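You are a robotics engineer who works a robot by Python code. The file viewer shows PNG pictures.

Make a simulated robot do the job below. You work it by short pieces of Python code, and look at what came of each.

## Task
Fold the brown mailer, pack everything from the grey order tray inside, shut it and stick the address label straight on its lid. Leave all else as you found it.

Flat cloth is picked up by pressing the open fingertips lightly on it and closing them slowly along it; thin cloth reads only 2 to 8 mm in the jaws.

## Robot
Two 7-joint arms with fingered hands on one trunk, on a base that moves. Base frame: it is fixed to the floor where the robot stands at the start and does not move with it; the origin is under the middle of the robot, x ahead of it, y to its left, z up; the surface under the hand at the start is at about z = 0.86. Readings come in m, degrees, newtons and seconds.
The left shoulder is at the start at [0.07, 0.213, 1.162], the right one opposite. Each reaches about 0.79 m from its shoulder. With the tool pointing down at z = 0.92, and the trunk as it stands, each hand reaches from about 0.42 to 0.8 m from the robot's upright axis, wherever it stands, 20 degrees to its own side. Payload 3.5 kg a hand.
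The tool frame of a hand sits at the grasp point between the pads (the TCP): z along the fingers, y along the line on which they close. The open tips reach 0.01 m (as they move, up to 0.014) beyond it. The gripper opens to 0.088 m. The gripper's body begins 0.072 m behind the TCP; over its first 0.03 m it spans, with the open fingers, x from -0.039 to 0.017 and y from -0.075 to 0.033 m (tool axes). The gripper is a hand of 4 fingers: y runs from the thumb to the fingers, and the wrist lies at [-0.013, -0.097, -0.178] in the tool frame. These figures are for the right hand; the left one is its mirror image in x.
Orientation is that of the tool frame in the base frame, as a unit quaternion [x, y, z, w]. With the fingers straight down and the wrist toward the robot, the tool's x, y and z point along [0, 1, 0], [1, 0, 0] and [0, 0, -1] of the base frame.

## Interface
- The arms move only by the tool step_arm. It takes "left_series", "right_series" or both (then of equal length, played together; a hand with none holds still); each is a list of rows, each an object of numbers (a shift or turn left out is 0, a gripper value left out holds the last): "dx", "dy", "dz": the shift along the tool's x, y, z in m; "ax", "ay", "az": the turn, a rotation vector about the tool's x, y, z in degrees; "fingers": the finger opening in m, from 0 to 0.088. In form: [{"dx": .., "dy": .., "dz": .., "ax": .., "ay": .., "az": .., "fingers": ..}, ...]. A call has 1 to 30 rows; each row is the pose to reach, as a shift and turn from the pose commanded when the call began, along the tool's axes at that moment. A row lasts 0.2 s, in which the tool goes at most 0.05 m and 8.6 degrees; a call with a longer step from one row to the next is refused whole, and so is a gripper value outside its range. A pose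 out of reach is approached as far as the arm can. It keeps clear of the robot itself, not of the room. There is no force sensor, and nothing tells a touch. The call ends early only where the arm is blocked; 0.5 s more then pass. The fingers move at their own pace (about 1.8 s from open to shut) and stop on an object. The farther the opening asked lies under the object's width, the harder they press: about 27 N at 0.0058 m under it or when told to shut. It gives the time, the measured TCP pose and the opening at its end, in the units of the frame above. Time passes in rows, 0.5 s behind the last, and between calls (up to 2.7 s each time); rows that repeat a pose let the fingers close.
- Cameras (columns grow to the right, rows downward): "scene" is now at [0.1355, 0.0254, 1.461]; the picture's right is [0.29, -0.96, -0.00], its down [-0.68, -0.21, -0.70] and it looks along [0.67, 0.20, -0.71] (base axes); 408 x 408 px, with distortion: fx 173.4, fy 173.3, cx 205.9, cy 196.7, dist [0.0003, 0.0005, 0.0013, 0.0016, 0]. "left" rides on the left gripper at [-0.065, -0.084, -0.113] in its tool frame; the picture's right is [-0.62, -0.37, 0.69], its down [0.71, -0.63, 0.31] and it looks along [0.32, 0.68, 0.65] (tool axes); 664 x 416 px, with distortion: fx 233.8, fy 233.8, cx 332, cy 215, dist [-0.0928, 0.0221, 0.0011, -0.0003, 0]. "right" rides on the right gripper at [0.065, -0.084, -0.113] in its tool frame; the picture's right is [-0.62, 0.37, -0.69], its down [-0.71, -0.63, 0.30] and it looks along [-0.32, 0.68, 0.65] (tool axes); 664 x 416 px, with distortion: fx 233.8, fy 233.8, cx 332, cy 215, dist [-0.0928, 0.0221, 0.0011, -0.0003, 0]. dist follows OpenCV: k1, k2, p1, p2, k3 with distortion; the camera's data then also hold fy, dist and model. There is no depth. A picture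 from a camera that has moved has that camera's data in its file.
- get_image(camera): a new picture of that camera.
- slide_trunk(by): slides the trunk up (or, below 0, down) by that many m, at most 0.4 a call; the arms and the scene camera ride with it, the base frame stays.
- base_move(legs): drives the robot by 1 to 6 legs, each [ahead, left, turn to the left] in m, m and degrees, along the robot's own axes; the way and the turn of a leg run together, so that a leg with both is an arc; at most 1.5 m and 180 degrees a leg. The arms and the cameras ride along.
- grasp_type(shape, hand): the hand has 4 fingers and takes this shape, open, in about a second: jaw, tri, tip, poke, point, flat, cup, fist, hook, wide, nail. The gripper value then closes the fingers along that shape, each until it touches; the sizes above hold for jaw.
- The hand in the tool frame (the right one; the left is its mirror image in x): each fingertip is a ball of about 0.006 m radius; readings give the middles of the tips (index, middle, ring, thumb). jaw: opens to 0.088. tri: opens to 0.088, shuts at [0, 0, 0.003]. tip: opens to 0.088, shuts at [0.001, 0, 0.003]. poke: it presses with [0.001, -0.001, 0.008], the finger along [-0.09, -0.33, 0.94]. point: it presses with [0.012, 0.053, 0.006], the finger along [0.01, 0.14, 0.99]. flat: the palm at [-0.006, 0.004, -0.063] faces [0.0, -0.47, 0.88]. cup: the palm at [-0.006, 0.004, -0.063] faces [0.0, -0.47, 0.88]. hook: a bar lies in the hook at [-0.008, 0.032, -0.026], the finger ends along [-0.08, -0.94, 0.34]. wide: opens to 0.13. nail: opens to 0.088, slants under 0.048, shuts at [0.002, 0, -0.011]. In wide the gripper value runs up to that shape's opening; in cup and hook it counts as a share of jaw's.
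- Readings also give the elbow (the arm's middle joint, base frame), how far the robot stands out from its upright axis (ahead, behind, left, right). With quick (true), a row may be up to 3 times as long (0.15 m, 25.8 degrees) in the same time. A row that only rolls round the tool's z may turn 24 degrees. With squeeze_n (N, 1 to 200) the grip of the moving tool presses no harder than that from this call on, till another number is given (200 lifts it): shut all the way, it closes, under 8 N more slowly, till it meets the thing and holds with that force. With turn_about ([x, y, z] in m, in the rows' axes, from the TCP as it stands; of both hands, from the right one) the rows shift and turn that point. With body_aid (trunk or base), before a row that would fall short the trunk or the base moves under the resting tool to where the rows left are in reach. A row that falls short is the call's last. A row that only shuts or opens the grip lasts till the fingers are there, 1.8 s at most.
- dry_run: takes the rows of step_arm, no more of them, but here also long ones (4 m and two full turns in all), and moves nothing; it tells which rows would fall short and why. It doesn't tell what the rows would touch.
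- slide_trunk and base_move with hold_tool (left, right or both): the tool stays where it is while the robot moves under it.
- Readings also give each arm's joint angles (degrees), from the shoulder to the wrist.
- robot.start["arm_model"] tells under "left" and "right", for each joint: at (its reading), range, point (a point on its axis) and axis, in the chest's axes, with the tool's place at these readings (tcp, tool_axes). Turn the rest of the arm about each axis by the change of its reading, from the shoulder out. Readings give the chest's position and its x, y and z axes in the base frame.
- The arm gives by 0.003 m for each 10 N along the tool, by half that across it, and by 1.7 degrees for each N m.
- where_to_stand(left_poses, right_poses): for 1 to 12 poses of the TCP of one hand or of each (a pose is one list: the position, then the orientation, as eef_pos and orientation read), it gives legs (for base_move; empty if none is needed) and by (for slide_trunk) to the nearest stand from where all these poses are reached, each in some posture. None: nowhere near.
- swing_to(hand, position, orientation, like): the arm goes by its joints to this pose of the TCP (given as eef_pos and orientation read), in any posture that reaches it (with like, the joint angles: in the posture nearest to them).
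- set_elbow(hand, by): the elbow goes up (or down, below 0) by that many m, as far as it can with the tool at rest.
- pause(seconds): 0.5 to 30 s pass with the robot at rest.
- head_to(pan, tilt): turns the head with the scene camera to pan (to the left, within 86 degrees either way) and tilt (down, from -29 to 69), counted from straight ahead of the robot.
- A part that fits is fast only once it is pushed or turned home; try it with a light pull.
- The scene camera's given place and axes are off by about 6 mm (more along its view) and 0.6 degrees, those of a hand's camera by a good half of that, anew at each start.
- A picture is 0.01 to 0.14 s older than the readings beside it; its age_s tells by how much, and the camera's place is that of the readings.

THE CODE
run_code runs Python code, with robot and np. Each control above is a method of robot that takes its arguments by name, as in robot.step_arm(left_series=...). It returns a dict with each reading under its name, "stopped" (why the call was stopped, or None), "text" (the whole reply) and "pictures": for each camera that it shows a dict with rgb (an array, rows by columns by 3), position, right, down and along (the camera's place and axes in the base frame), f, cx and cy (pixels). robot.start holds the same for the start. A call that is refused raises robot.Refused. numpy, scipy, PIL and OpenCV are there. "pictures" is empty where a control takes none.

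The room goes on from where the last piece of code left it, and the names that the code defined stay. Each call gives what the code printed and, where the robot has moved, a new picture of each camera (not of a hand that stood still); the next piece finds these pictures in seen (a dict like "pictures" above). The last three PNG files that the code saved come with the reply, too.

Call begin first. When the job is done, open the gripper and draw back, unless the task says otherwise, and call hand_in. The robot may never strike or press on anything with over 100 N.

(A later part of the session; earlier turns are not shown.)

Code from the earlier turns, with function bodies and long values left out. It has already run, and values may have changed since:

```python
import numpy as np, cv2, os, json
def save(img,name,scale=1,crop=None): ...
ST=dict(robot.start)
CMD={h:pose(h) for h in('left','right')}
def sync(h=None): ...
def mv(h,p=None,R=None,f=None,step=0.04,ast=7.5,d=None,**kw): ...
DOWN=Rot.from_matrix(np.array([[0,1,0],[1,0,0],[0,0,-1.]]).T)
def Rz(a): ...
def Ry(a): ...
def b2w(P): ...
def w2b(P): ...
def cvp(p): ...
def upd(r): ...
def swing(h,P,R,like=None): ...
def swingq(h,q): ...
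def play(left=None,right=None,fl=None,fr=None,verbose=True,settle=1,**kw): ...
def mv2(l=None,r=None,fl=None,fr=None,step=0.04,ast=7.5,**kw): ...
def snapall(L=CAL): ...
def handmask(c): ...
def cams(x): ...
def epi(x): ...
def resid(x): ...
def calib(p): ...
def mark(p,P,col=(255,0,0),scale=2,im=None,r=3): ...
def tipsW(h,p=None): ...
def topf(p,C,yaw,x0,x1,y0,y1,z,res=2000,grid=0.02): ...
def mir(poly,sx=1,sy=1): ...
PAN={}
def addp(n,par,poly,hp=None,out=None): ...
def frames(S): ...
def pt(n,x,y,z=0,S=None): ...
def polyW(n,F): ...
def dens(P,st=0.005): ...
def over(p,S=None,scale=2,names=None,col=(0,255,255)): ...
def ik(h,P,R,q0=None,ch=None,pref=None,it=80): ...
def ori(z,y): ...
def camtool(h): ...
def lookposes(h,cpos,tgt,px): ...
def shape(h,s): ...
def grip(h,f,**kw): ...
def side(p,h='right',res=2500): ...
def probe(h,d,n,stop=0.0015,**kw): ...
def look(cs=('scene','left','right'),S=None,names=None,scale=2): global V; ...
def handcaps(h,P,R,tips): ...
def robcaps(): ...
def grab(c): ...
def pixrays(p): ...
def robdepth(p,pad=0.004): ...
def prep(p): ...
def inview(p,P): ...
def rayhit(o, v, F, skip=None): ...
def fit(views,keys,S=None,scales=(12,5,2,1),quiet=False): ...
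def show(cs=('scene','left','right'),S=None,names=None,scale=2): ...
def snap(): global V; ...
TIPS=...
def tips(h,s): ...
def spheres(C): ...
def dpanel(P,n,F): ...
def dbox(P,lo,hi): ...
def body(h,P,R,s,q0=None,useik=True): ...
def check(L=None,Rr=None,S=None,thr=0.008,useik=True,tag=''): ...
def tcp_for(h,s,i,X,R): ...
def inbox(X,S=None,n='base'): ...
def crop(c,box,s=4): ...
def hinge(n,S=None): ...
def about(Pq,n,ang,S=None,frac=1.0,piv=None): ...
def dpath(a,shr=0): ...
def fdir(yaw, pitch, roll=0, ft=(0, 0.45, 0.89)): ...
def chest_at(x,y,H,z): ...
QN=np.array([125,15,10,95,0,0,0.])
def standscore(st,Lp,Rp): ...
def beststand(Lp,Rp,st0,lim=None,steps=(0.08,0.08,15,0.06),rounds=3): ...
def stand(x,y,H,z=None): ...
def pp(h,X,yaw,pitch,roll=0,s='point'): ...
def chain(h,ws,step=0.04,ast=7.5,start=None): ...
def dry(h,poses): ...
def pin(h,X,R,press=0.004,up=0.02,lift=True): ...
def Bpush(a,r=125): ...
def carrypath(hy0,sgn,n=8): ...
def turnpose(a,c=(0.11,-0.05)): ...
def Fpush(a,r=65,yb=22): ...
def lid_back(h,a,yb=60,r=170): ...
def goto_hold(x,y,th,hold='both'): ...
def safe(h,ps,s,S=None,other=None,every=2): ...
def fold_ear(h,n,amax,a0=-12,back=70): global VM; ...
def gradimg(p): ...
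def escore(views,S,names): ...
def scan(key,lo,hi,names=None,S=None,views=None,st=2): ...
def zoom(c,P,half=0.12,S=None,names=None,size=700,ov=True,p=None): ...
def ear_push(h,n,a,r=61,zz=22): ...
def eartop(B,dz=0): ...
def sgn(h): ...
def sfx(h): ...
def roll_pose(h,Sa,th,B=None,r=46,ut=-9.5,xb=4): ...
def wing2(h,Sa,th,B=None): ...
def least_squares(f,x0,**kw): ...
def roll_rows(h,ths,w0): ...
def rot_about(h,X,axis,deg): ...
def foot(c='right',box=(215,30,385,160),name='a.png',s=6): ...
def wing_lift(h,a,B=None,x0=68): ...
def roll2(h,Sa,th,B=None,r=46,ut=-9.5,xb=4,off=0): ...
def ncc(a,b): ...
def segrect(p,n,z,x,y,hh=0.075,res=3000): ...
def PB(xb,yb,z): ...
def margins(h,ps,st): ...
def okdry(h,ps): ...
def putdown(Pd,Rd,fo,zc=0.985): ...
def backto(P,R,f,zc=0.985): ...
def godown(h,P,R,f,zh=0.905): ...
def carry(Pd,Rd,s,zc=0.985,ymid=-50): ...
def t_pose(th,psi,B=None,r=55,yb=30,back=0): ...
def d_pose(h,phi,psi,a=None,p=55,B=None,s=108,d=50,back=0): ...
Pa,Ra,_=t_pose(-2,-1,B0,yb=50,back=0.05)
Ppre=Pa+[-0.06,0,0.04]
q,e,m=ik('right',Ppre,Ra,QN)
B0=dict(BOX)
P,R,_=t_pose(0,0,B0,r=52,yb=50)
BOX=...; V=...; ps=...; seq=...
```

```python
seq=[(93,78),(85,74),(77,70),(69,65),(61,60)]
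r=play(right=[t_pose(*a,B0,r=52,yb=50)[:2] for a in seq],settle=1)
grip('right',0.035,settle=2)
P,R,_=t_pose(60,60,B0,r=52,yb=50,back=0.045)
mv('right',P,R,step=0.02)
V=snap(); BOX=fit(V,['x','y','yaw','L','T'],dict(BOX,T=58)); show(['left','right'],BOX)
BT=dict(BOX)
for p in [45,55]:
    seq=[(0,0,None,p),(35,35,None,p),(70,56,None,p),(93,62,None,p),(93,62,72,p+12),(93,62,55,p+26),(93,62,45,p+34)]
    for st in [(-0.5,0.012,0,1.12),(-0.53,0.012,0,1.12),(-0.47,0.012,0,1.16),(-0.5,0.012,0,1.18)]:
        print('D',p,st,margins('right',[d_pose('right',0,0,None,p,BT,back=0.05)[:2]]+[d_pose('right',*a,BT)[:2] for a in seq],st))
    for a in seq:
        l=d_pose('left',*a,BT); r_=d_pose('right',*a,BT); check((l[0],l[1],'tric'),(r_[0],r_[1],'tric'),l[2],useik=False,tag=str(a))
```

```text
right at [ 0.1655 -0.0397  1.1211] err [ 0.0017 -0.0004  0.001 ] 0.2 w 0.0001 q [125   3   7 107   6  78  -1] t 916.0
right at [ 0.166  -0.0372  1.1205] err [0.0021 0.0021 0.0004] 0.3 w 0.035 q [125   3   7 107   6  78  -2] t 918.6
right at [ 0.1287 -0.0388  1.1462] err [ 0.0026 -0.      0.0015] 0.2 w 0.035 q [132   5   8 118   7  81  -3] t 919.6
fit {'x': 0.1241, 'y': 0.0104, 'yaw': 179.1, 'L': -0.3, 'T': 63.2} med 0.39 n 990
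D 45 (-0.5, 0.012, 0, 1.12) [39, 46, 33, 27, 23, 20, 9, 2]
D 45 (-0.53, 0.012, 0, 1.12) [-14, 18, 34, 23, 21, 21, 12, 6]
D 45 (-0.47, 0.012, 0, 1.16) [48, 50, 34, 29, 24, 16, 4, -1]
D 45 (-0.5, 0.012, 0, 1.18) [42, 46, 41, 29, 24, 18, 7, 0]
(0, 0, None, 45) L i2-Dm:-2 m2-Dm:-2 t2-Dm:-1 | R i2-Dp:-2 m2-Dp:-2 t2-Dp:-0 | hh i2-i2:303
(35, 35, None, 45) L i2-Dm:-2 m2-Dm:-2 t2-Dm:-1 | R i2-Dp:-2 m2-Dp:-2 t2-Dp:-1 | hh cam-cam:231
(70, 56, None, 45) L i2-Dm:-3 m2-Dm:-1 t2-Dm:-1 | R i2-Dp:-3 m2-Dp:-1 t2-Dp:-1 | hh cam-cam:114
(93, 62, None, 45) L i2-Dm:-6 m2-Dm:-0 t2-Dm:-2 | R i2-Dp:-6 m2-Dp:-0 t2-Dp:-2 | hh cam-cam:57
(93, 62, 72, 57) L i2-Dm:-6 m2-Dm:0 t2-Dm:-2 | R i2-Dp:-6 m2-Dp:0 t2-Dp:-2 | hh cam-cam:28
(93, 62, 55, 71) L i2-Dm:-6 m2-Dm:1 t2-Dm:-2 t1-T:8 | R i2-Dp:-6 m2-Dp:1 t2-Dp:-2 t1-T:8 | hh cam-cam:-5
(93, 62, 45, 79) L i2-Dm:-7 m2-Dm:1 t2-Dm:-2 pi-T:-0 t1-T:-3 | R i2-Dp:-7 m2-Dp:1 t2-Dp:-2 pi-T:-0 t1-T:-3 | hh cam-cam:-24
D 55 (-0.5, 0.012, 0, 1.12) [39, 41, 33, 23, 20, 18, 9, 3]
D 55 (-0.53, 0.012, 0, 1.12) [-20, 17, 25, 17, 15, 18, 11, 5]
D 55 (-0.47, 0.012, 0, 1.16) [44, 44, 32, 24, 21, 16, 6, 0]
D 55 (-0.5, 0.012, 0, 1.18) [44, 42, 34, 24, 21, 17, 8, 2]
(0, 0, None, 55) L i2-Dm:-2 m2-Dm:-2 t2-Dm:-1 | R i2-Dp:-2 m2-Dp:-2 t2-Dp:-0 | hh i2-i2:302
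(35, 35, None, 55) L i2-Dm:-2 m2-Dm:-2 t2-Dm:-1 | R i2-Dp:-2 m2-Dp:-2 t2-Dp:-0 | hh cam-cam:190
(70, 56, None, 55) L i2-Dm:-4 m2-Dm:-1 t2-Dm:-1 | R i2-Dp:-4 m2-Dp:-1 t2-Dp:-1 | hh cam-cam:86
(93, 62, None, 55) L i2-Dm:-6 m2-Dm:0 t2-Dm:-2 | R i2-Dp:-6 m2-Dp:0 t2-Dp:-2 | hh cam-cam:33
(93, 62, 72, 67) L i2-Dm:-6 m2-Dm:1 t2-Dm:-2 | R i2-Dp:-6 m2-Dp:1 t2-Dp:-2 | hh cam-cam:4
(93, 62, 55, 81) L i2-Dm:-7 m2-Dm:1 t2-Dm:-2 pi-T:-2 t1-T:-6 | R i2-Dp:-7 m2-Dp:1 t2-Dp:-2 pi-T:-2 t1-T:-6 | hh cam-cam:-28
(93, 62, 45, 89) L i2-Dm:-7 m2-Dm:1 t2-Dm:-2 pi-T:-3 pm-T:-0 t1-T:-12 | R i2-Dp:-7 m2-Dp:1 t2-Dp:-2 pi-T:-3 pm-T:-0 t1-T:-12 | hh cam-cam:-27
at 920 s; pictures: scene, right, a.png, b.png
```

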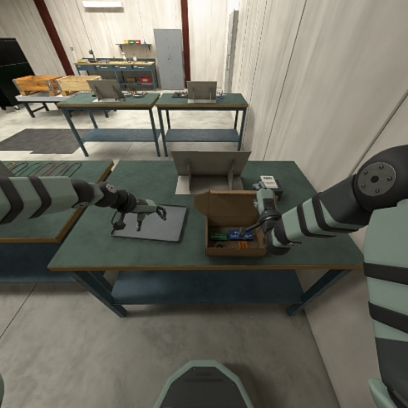

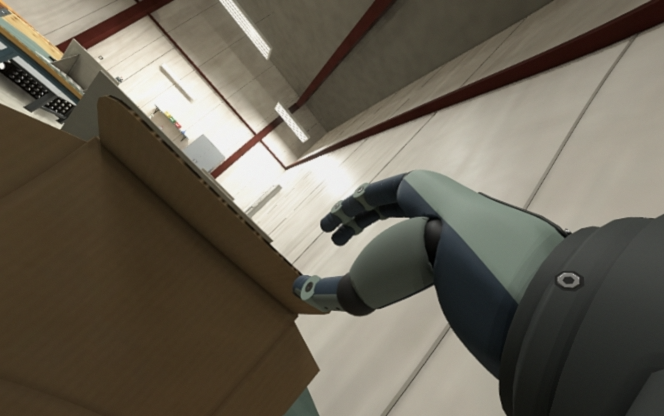

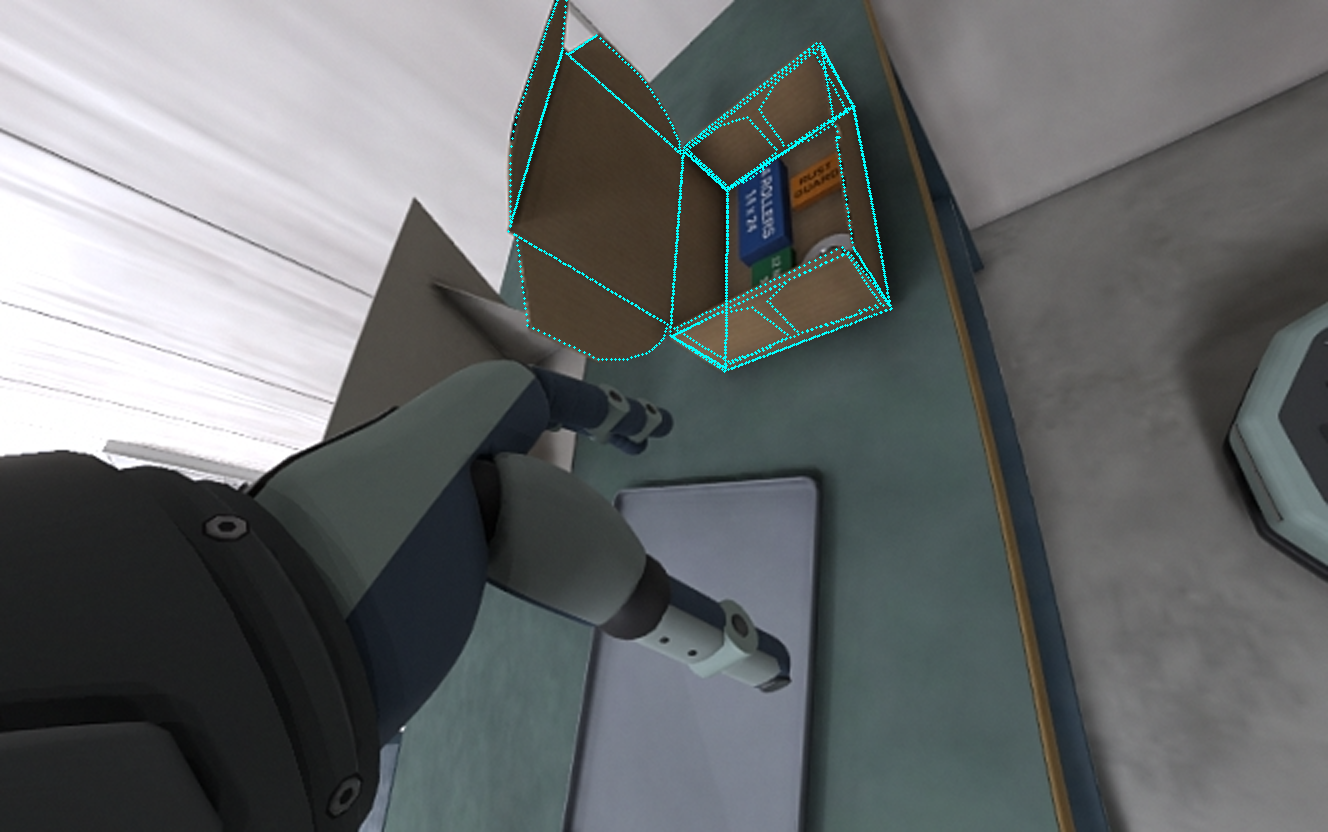

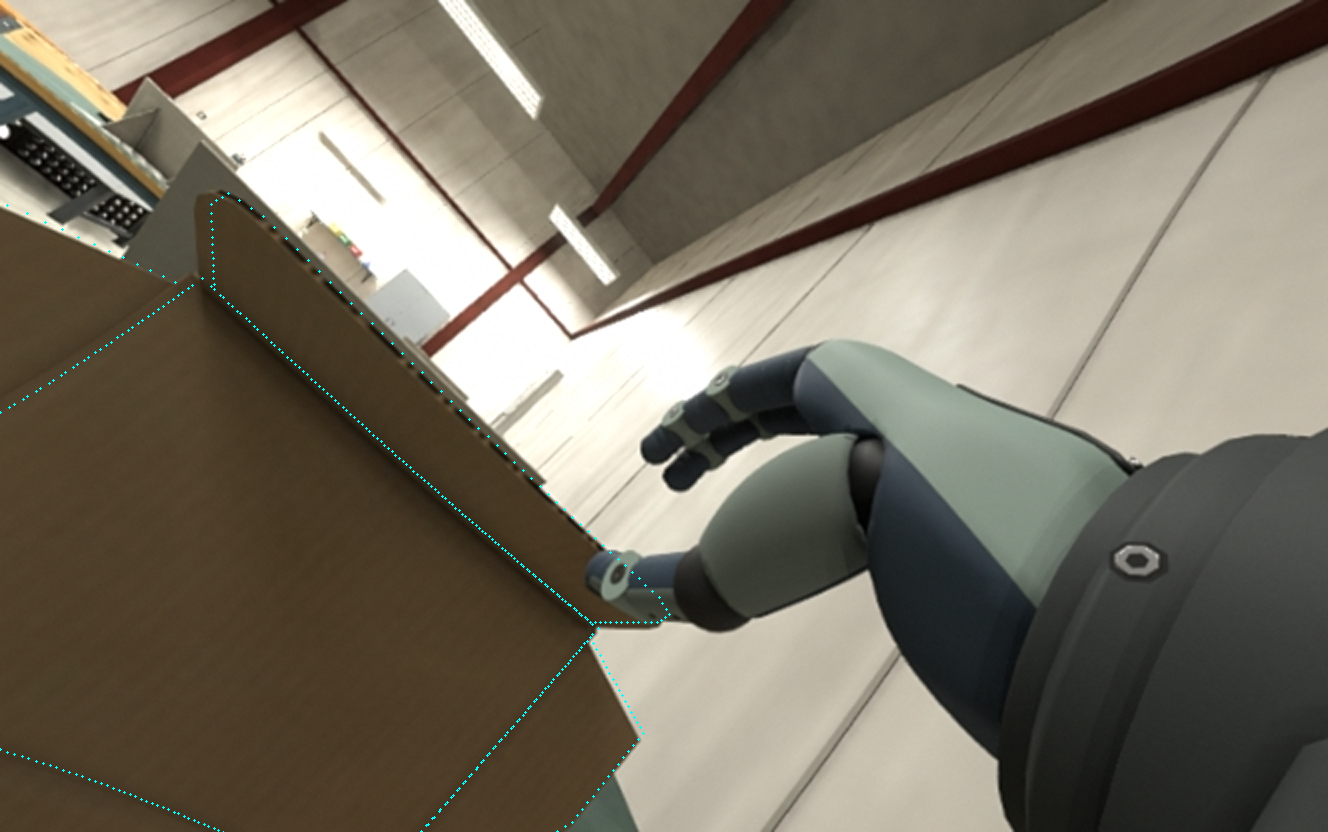

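```python
PAN['T']['poly']=np.array(PAN['T']['poly'])*[1,111/108,1]
TIPS['tipc']=[[0.001,0.006,0.003],[-0.007,-0.003,-0.045],[-0.021,-0.006,-0.05],[0,-0.006,0.003]]
st=(-0.5,0.012,0,1.12)
for a in [60,50]:
  for psi in [50,58]:
    for p in [45,55,65]:
        seq=[(0,0,None,40),(35,35,None,40),(70,50,None,40),(93,psi,None,42),(93,psi,72,(42+p)/2),(92,psi,a,p)]
        ch=chest_at(*st); q=QN.copy()
        for s_ in seq: q,e,m=ik('right',*d_pose('right',*s_,BT,s=104)[:2],q,ch,it=50)
        l=d_pose('left',*seq[-1],BT,s=104); r_=d_pose('right',*seq[-1],BT,s=104)
        check((l[0],l[1],'tipc'),(r_[0],r_[1],'tipc'),l[2],useik=False,tag=f'a{a} psi{psi} p{p} m{m-2000*e:.0f} {q.round().astype(int).tolist()}')
```

```text
a60 psi50 p45 m10 [122, -3, 31, 110, 74, 63, 109] L i2-Dm:-6 t2-Dm:-4 | R i2-Dp:-6 t2-Dp:-4 | hh cam-cam:95
a60 psi50 p55 m18 [128, -4, 32, 111, 66, 50, 96] L i2-Dm:-6 t2-Dm:-4 | R i2-Dp:-6 t2-Dp:-4 | hh cam-cam:63
a60 psi50 p65 m19 [131, -4, 34, 108, 64, 38, 85] L i2-Dm:-6 t2-Dm:-4 | R i2-Dp:-6 t2-Dp:-4 | hh cam-cam:30
a60 psi58 p45 m6 [123, -14, 27, 107, 78, 50, 126] L i2-Dm:-5 t2-Dm:-3 | R i2-Dp:-5 t2-Dp:-3 | hh cam-cam:70
a60 psi58 p55 m12 [127, -10, 32, 108, 72, 41, 108] L i2-Dm:-5 t2-Dm:-3 | R i2-Dp:-5 t2-Dp:-3 | hh cam-cam:43
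a60 psi58 p65 m15 [131, -8, 35, 105, 68, 30, 94] L i2-Dm:-5 t2-Dm:-3 | R i2-Dp:-5 t2-Dp:-3 | hh cam-cam:16
a50 psi50 p45 m-47 [114, -23, 12, 105, 84, 58, 143] L i2-Dm:-6 t2-Dm:-4 | R i2-Dp:-6 t2-Dp:-4 | hh cam-cam:95
a50 psi50 p55 m0 [118, -21, 19, 108, 84, 52, 131] L i2-Dm:-6 t2-Dm:-4 | R i2-Dp:-6 t2-Dp:-4 | hh cam-cam:63
a50 psi50 p65 m7 [124, -16, 27, 109, 77, 45, 111] L i2-Dm:-6 t2-Dm:-4 | R i2-Dp:-6 t2-Dp:-4 | hh cam-cam:30
a50 psi58 p45 m-59 [115, -23, 16, 103, 84, 51, 143] L i2-Dm:-5 t2-Dm:-3 | R i2-Dp:-5 t2-Dp:-3 | hh cam-cam:70
a50 psi58 p55 m-1 [118, -23, 21, 106, 84, 44, 135] L i2-Dm:-5 t2-Dm:-3 | R i2-Dp:-5 t2-Dp:-3 | hh cam-cam:43
a50 psi58 p65 m5 [124, -18, 28, 106, 78, 37, 117] L i2-Dm:-5 t2-Dm:-3 | R i2-Dp:-5 t2-Dp:-3 | hh cam-cam:16
at 920 s; pictures: none, as the robot has not moved
```

```python
Pr0,Rr0,_=d_pose('right',0,0,None,40,BT,s=104,back=0.08); Pl0,Rl0,_=d_pose('left',0,0,None,40,BT,s=104,back=0.08)
print(Pr0,Pl0)
ps=chain('right',[([0.08,-0.10,1.16],Rz(5)*Ry(-35)*DOWN),([0.08,-0.24,1.12],Rz(20)*Ry(-15)*DOWN)])
safe('right',ps,0.035,BT,every=3)
if okdry('right',ps):
    play(right=ps)
    r=goto_hold(-0.495,0.018,0); sync()
    r=upd(robot.slide_trunk(by=float(1.12-ST['chest position'][2]),hold_tool='both')); sync(); print(ST['chest position'],CMD['left'][0],CMD['right'][0])
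    shape('left','tip'); shape('right','tip')
    print(ST['left_joint angles'],ST['right_joint angles'])
    pl=chain('left',[(Pl0+[-0.03,0.02,0],Rl0),(Pl0,Rl0)]); pr=chain('right',[(Pr0+[-0.03,-0.02,0],Rr0),(Pr0,Rr0)])
    safe('left',pl,0.088,BT,every=4); safe('right',pr,0.088,BT,every=4); okdry('left',pl); okdry('right',pr)
```

```text
[ 0.2108 -0.2181  1.0936] [0.2183 0.236  1.0936]
[ 0.1146 -0.0541  1.1485] R 
[ 0.08 -0.1   1.16] R 
[ 0.08  -0.205  1.13 ] R 
[ 0.08 -0.24  1.12] R 
every row is in reach
right at [ 0.0821 -0.2376  1.118 ] err [ 0.0021  0.0024 -0.002 ] 0.6 w 0.0351 q [140  23 -33  92 -48  -4 -37] t 923.1
base [np.float64(-0.4959), np.float64(0.0162), 0.1] None [] [0.624, 0.265, 0.472, 0.39] 927.0
[-0.4919  0.0159  1.1219] [0.0675 0.3351 1.0619] [ 0.0816 -0.2356  1.1176]
[145.8, 37.1, 12.0, 75.9, 4.0, -56.1, -74.9] [159.2, 3.7, -24.2, 100.2, -38.2, -10.8, -17.7]
[0.0796 0.3272 1.0651] L 
[0.1279 0.2955 1.0777] L 
[0.1762 0.2639 1.0904] L 
[0.2183 0.236  1.0936] L 
[ 0.094  -0.2359  1.1146] R 
[ 0.1436 -0.2371  1.1026] R 
[ 0.2108 -0.2181  1.0936] R 
[ 0.2108 -0.2181  1.0936] R 
every row is in reach
every row is in reach
at 932 s; pictures: scene, right, left
```

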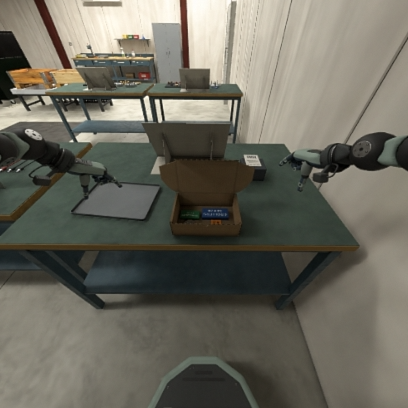

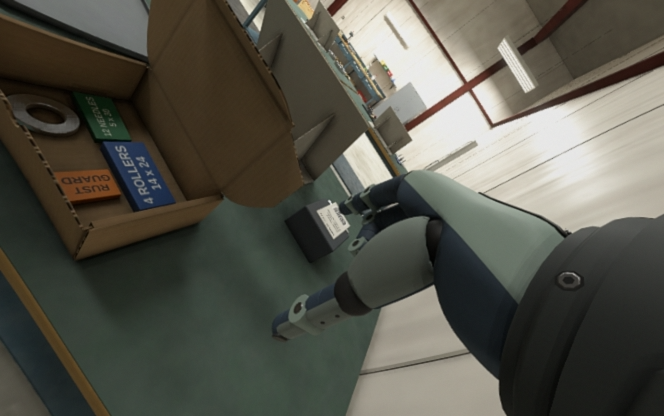

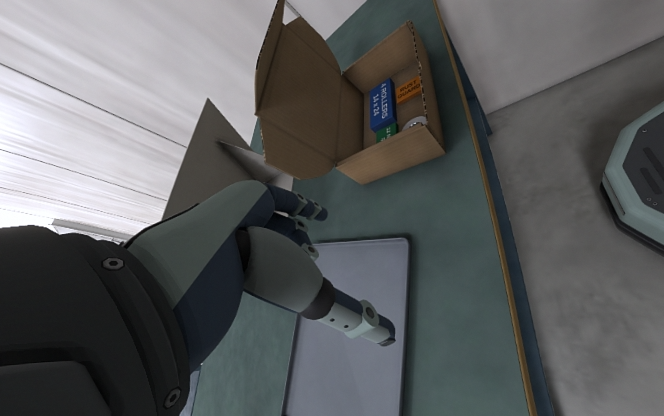

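```python
mv2(l=(Pl0+[-0.03,0.02,0],Rl0),r=(Pr0+[-0.03,-0.02,0],Rr0),fl=0.035,fr=0.035,verbose=False)
mv2(l=(Pl0,Rl0),r=(Pr0,Rr0),settle=3); print(ST['left_elbow'],ST['right_elbow'])
V=snap(); BOX=fit(V,['x','y','yaw','L','T','Dp','Dm'],BOX); show(['scene','left','right'],BOX)
```

```text
left at [0.219  0.2323 1.0952] err [ 0.0007 -0.0037  0.0016] 0.2 w 0.0353 q [111  28  52  34  13 -55 -13] t 936.2
right at [ 0.2092 -0.2196  1.0916] err [-0.0015 -0.0015 -0.002 ] 0.3 w 0.0344 q [115  28  20  36 -36 -48  29] t 936.2
[-0.1706  0.3451  1.2015] [-0.1709 -0.3267  1.207 ]
fit {'x': 0.124, 'y': 0.0133, 'yaw': 179.1, 'L': 0.3, 'T': 62.4, 'Dp': 0.3, 'Dm': 0.7} med 0.57 n 1261
at 936 s; pictures: scene, right, left, a.png, b.png, c.png
```

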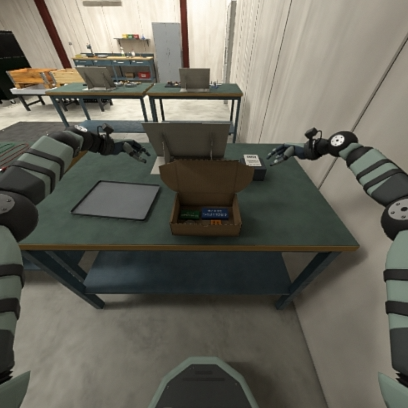

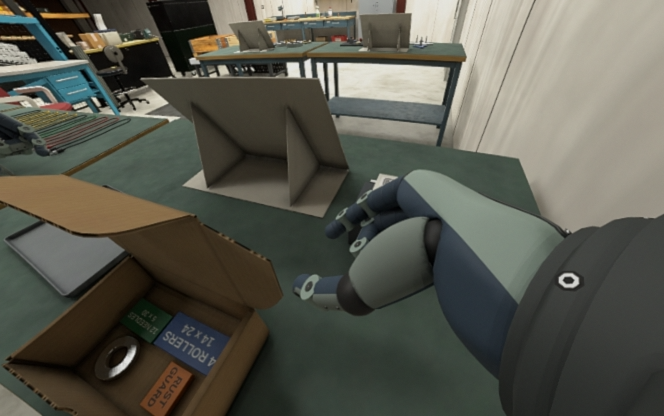

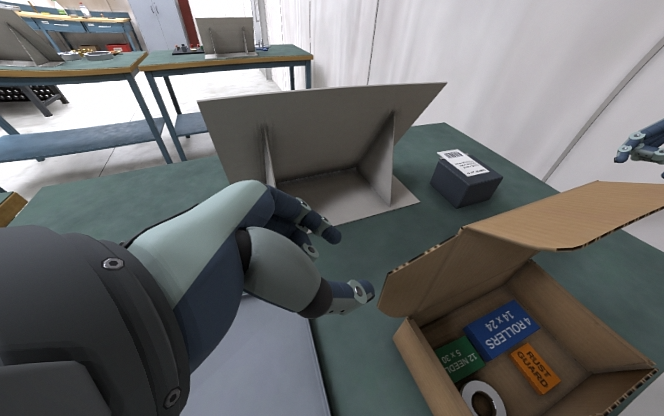

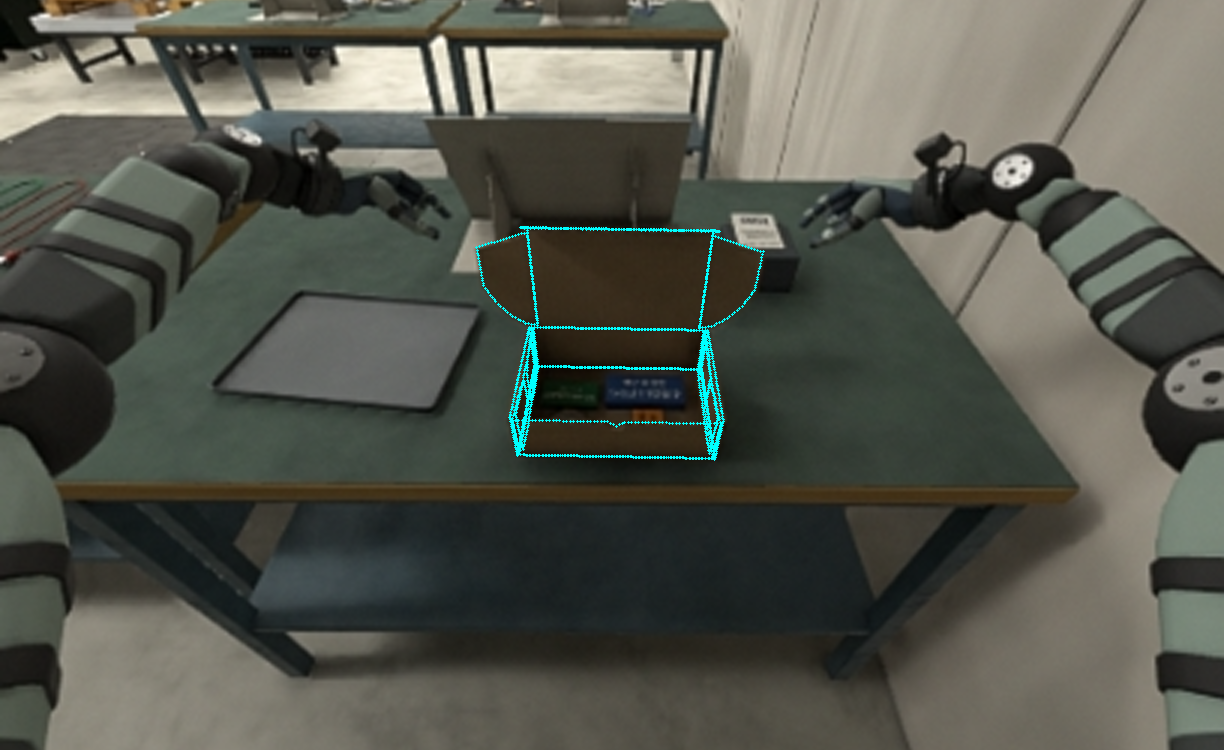

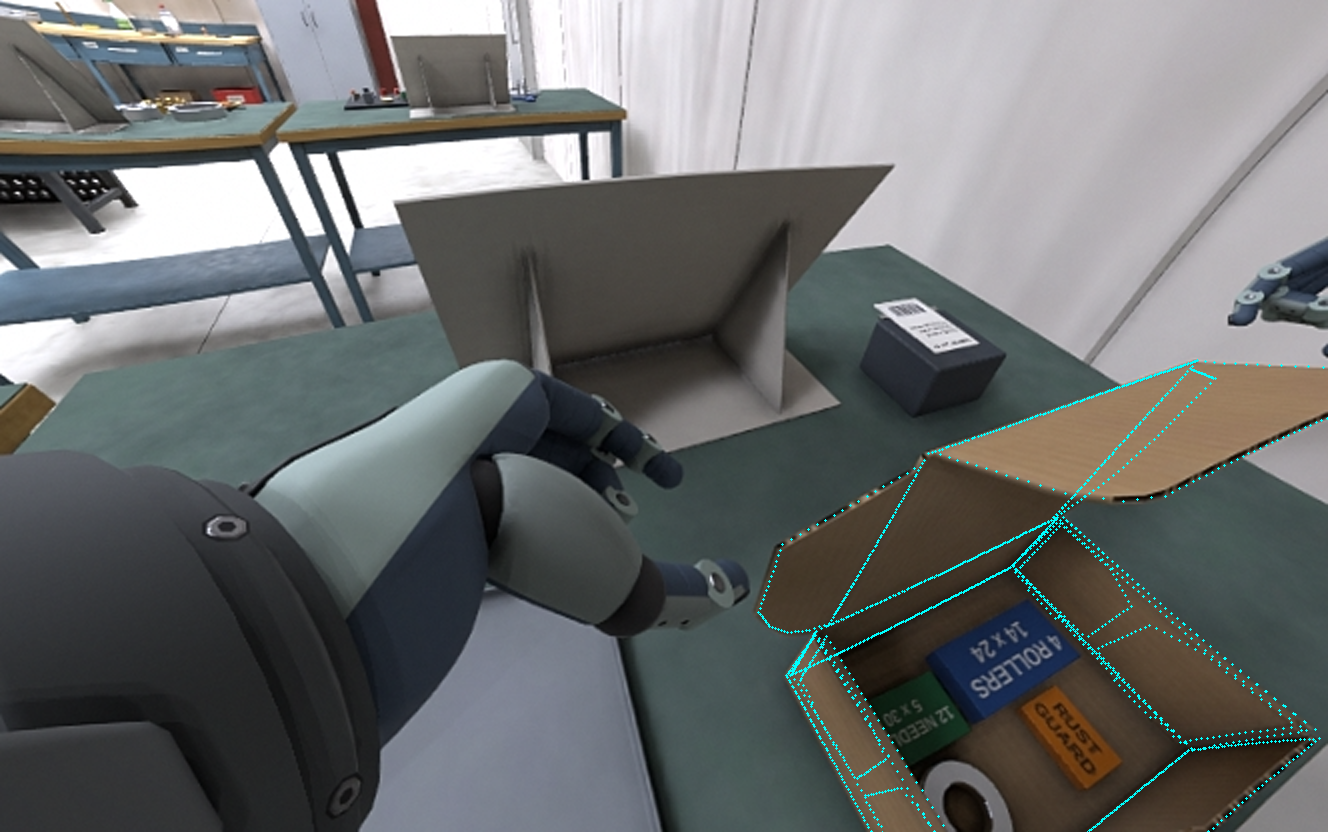

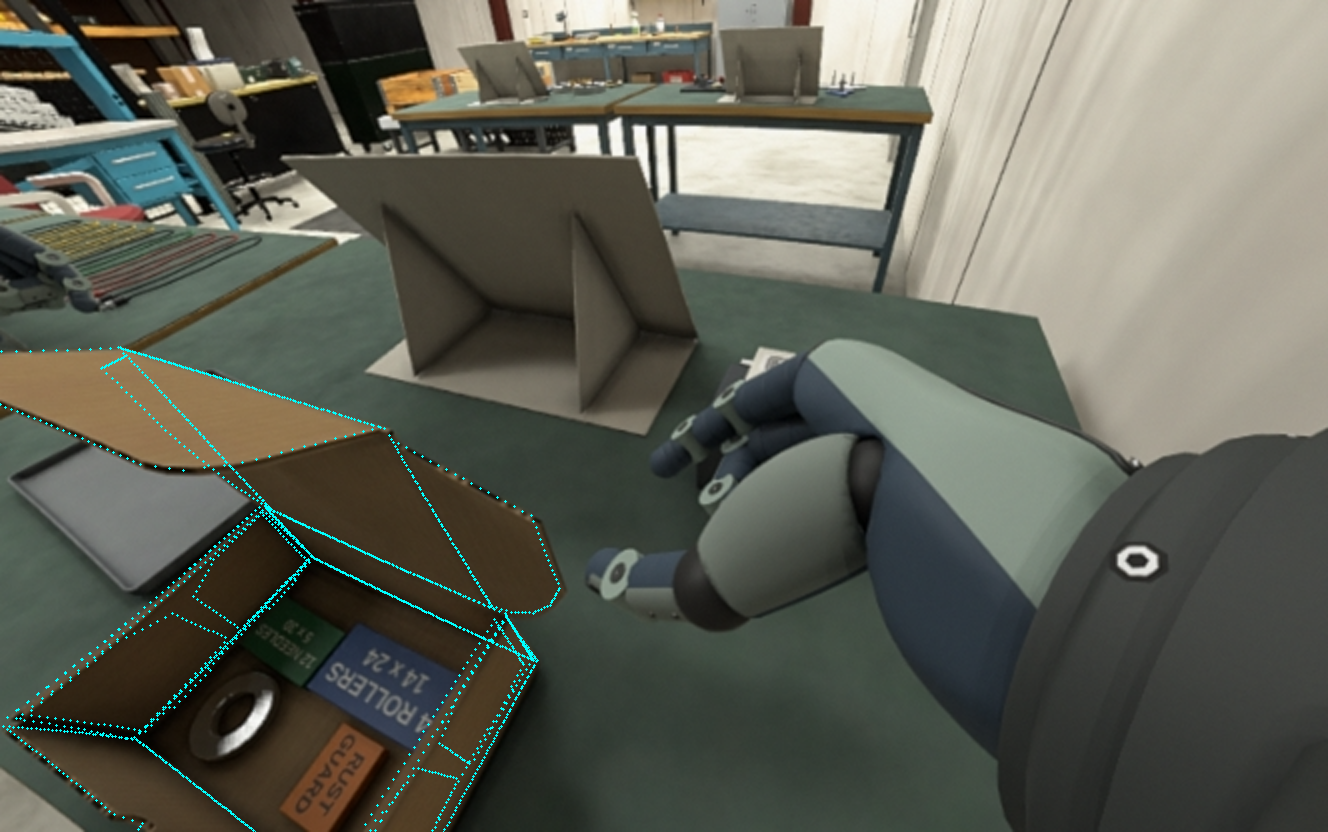

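```python
BT=dict(BOX,Dp=0,Dm=0)
def dd(h,*a,**k): return d_pose(h,*a,BT,s=104,d=50,**k)[:2]
mv2(l=dd('left',0,0,None,40),r=dd('right',0,0,None,40),step=0.02,settle=2)
play(left=[CMD['left']],right=[CMD['right']],fl=0.0,fr=0.0,settle=3,squeeze_n=18)
seq=[(3,6),(6,12),(10,17),(15,22),(20,27),(26,32),(32,36),(38,40),(44,43),(50,46)]
pl=[dd('left',*a,None,40) for a in seq]; pr=[dd('right',*a,None,40) for a in seq]
if okdry('left',pl) and okdry('right',pr):
    r=play(left=pl,right=pr,settle=2)
    V=snap(); BOX=fit(V,['x','y','yaw','L','T','Dp','Dm'],dict(BOX,Dp=45,Dm=45)); show(['scene','left','right'],BOX)
    print([np.round(inbox(t,BOX,'Dp'),1) for t in tipsW('right')[[0,3]]],[np.round(inbox(t,BOX,'Dm'),1) for t in tipsW('left')[[0,3]]])
```

```text
left at [0.2136 0.1761 1.0418] err [ 0.0002 -0.0017 -0.0005] 0.3 w 0.0353 q [109  31  55  52  12 -38 -13] t 938.3
right at [ 0.2087 -0.1569  1.043 ] err [ 0.0003 -0.0032  0.0007] 0.4 w 0.0344 q [118  22  12  52 -35 -31  27] t 938.3
left at [0.2135 0.1748 1.0414] err [ 0.0001 -0.003  -0.0009] 0.4 w 0.0 q [109  31  55  52  12 -38 -13] t 941.6
right at [ 0.2083 -0.1569  1.0432] err [-0.0001 -0.0031  0.0009] 0.4 w 0.0001 q [118  22  12  53 -35 -31  27] t 941.6
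every row is in reach
every row is in reach
left at [0.1736 0.163  1.044 ] err [0.0004 0.0031 0.0002] 0.6 w 0.0 q [123  31  58  94  46  23  33] t 944.1
right at [ 0.1659 -0.1388  1.0457] err [-0.0029 -0.0041  0.0019] 0.5 w 0.0001 q [144   3  10 100  12  12  63] t 944.1
fit {'x': 0.1227, 'y': 0.0131, 'yaw': 178.9, 'L': 0.7, 'T': 61.7, 'Dp': 48.7, 'Dm': 41.0} med 0.45 n 728
[array([-261.7,  164.2,   -5.3]), array([-261. ,  167.4,    4.3])] [array([-259.2, -163.5,   -3.6]), array([-260.3, -166. ,    5.7])]
at 944 s; pictures: scene, right, left, a.png, b.png, c.png
```

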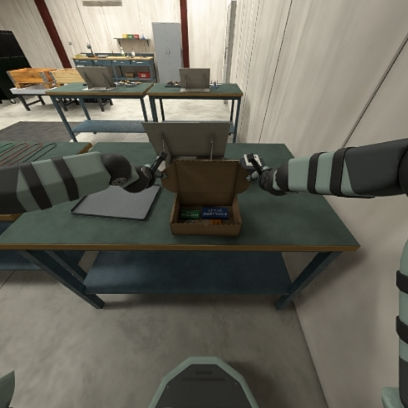

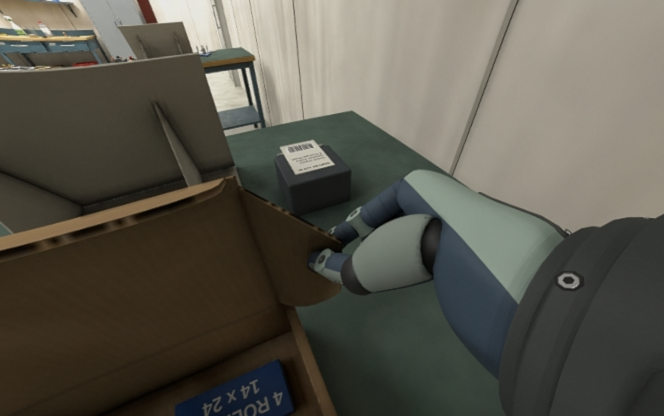

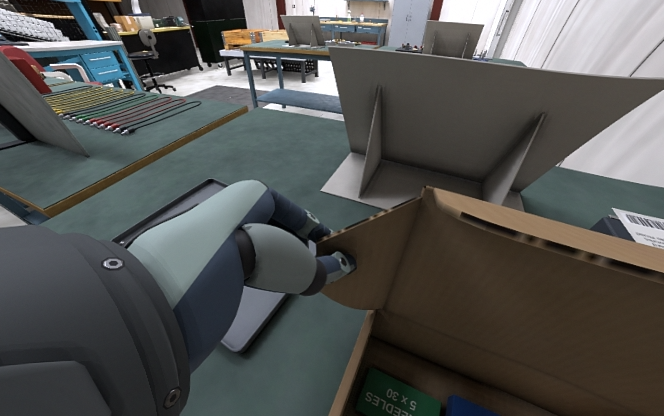

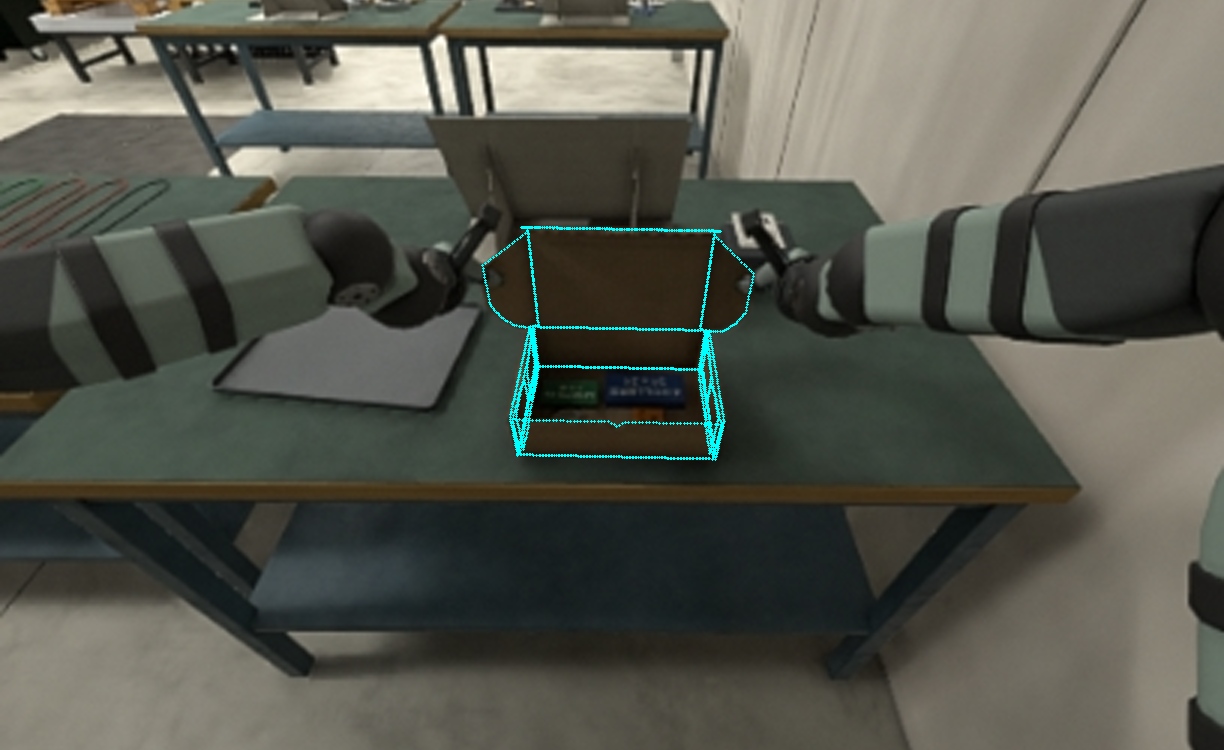

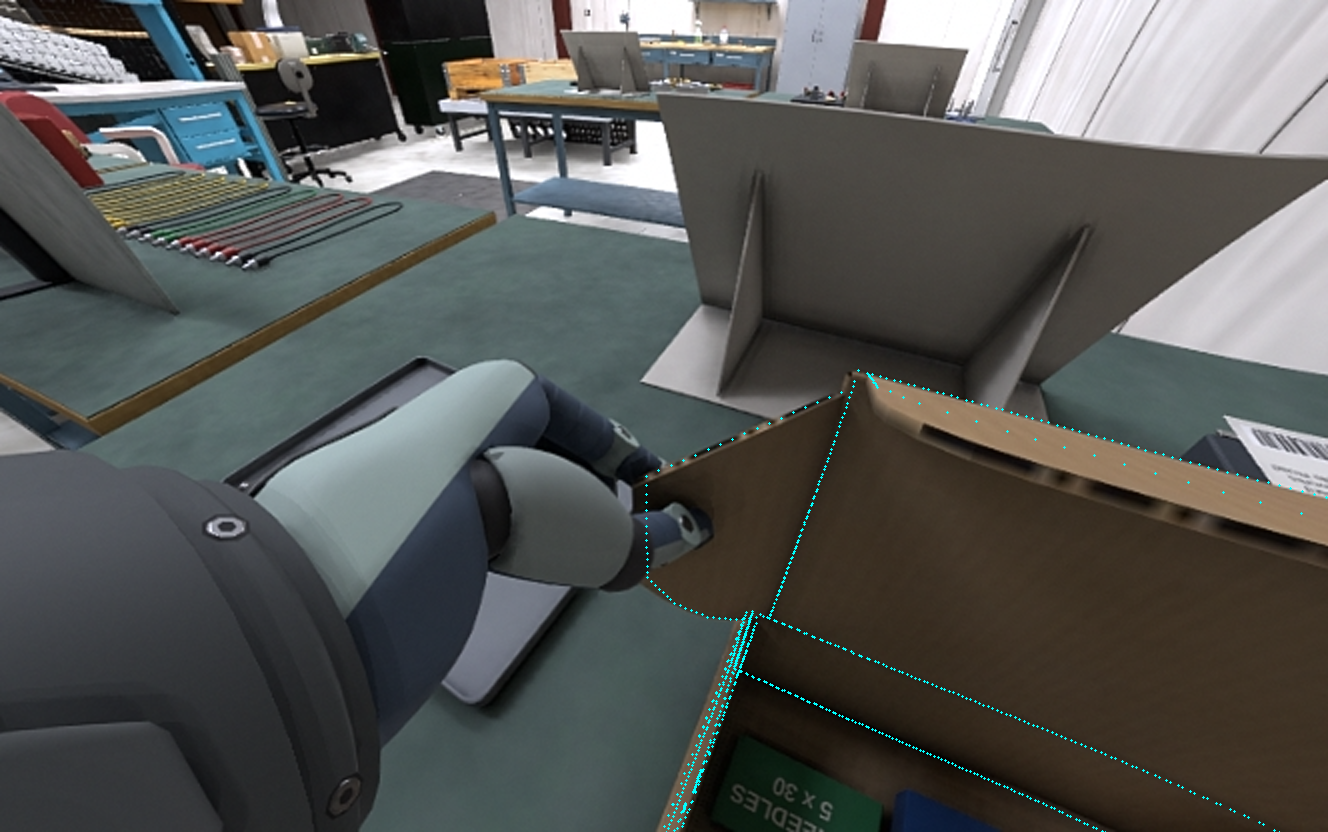

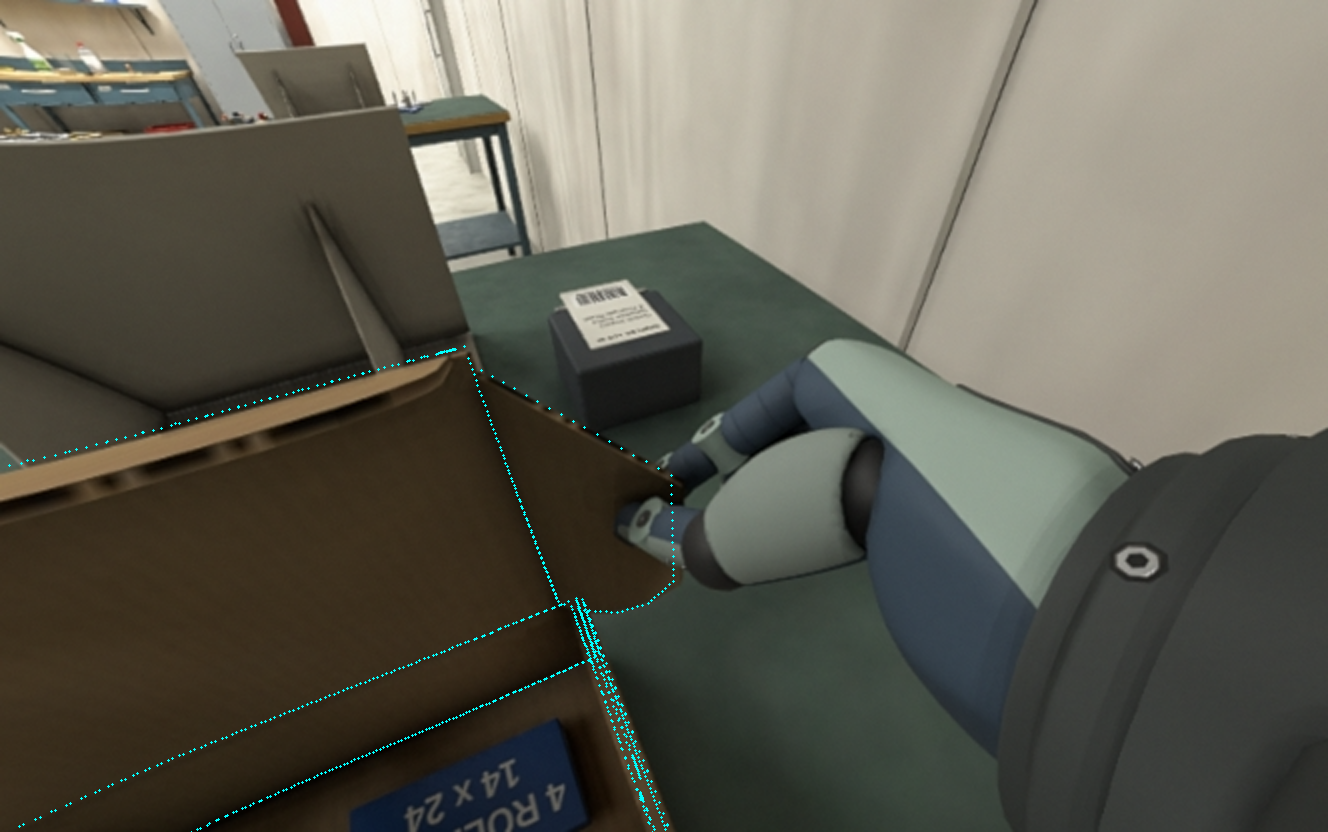

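```python
seq=[(56,48),(62,50),(68,51),(74,52),(80,52),(86,52),(91,52),(96,52)]
pl=[dd('left',*a,None,40) for a in seq]; pr=[dd('right',*a,None,40) for a in seq]
if okdry('left',pl) and okdry('right',pr):
    r=play(left=pl,right=pr,settle=2)
    V=snap(); BOX=fit(V,['x','y','yaw','L','T','Dp','Dm'],dict(BOX,Dp=90,Dm=90)); show(['scene','left','right'],BOX)
    print([np.round(inbox(t,BOX,'Dp'),1) for t in tipsW('right')[[0,3]]],[np.round(inbox(t,BOX,'Dm'),1) for t in tipsW('left')[[0,3]]])
    print([np.round(inbox(t,BOX),1) for t in tipsW('right')[[0,3]]],[np.round(inbox(t,BOX),1) for t in tipsW('left')[[0,3]]])
```

```text
every row is in reach
every row is in reach
left at [0.1606 0.1286 1.0442] err [-0.0004  0.0061 -0.0001] 1.9 w 0.0007 q [124  21  60  94  59  26  49] t 946.5
right at [ 0.1552 -0.1069  1.0464] err [-0.0026 -0.01    0.0021] 1.4 w 0.0001 q [145  -5  16 101  25  11  77] t 946.5
fit {'x': 0.1215, 'y': 0.0107, 'yaw': 179.2, 'L': -4.7, 'T': 69.5, 'Dp': 89.1, 'Dm': 84.2} med 0.45 n 586
[array([-256.1,  167.6,   -4.5]), array([-259.4,  175.3,    4.9])] [array([-254.8, -164.9,   -3.6]), array([-258. , -170.8,    6.2])]
[array([-41.9, 118.8, 182.4]), array([-34.4, 109.6, 186.7])] [array([ -44.9, -122.3,  180.8]), array([ -38.5, -113.1,  184.8])]
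at 947 s; pictures: scene, right, left, a.png, b.png, c.png
```

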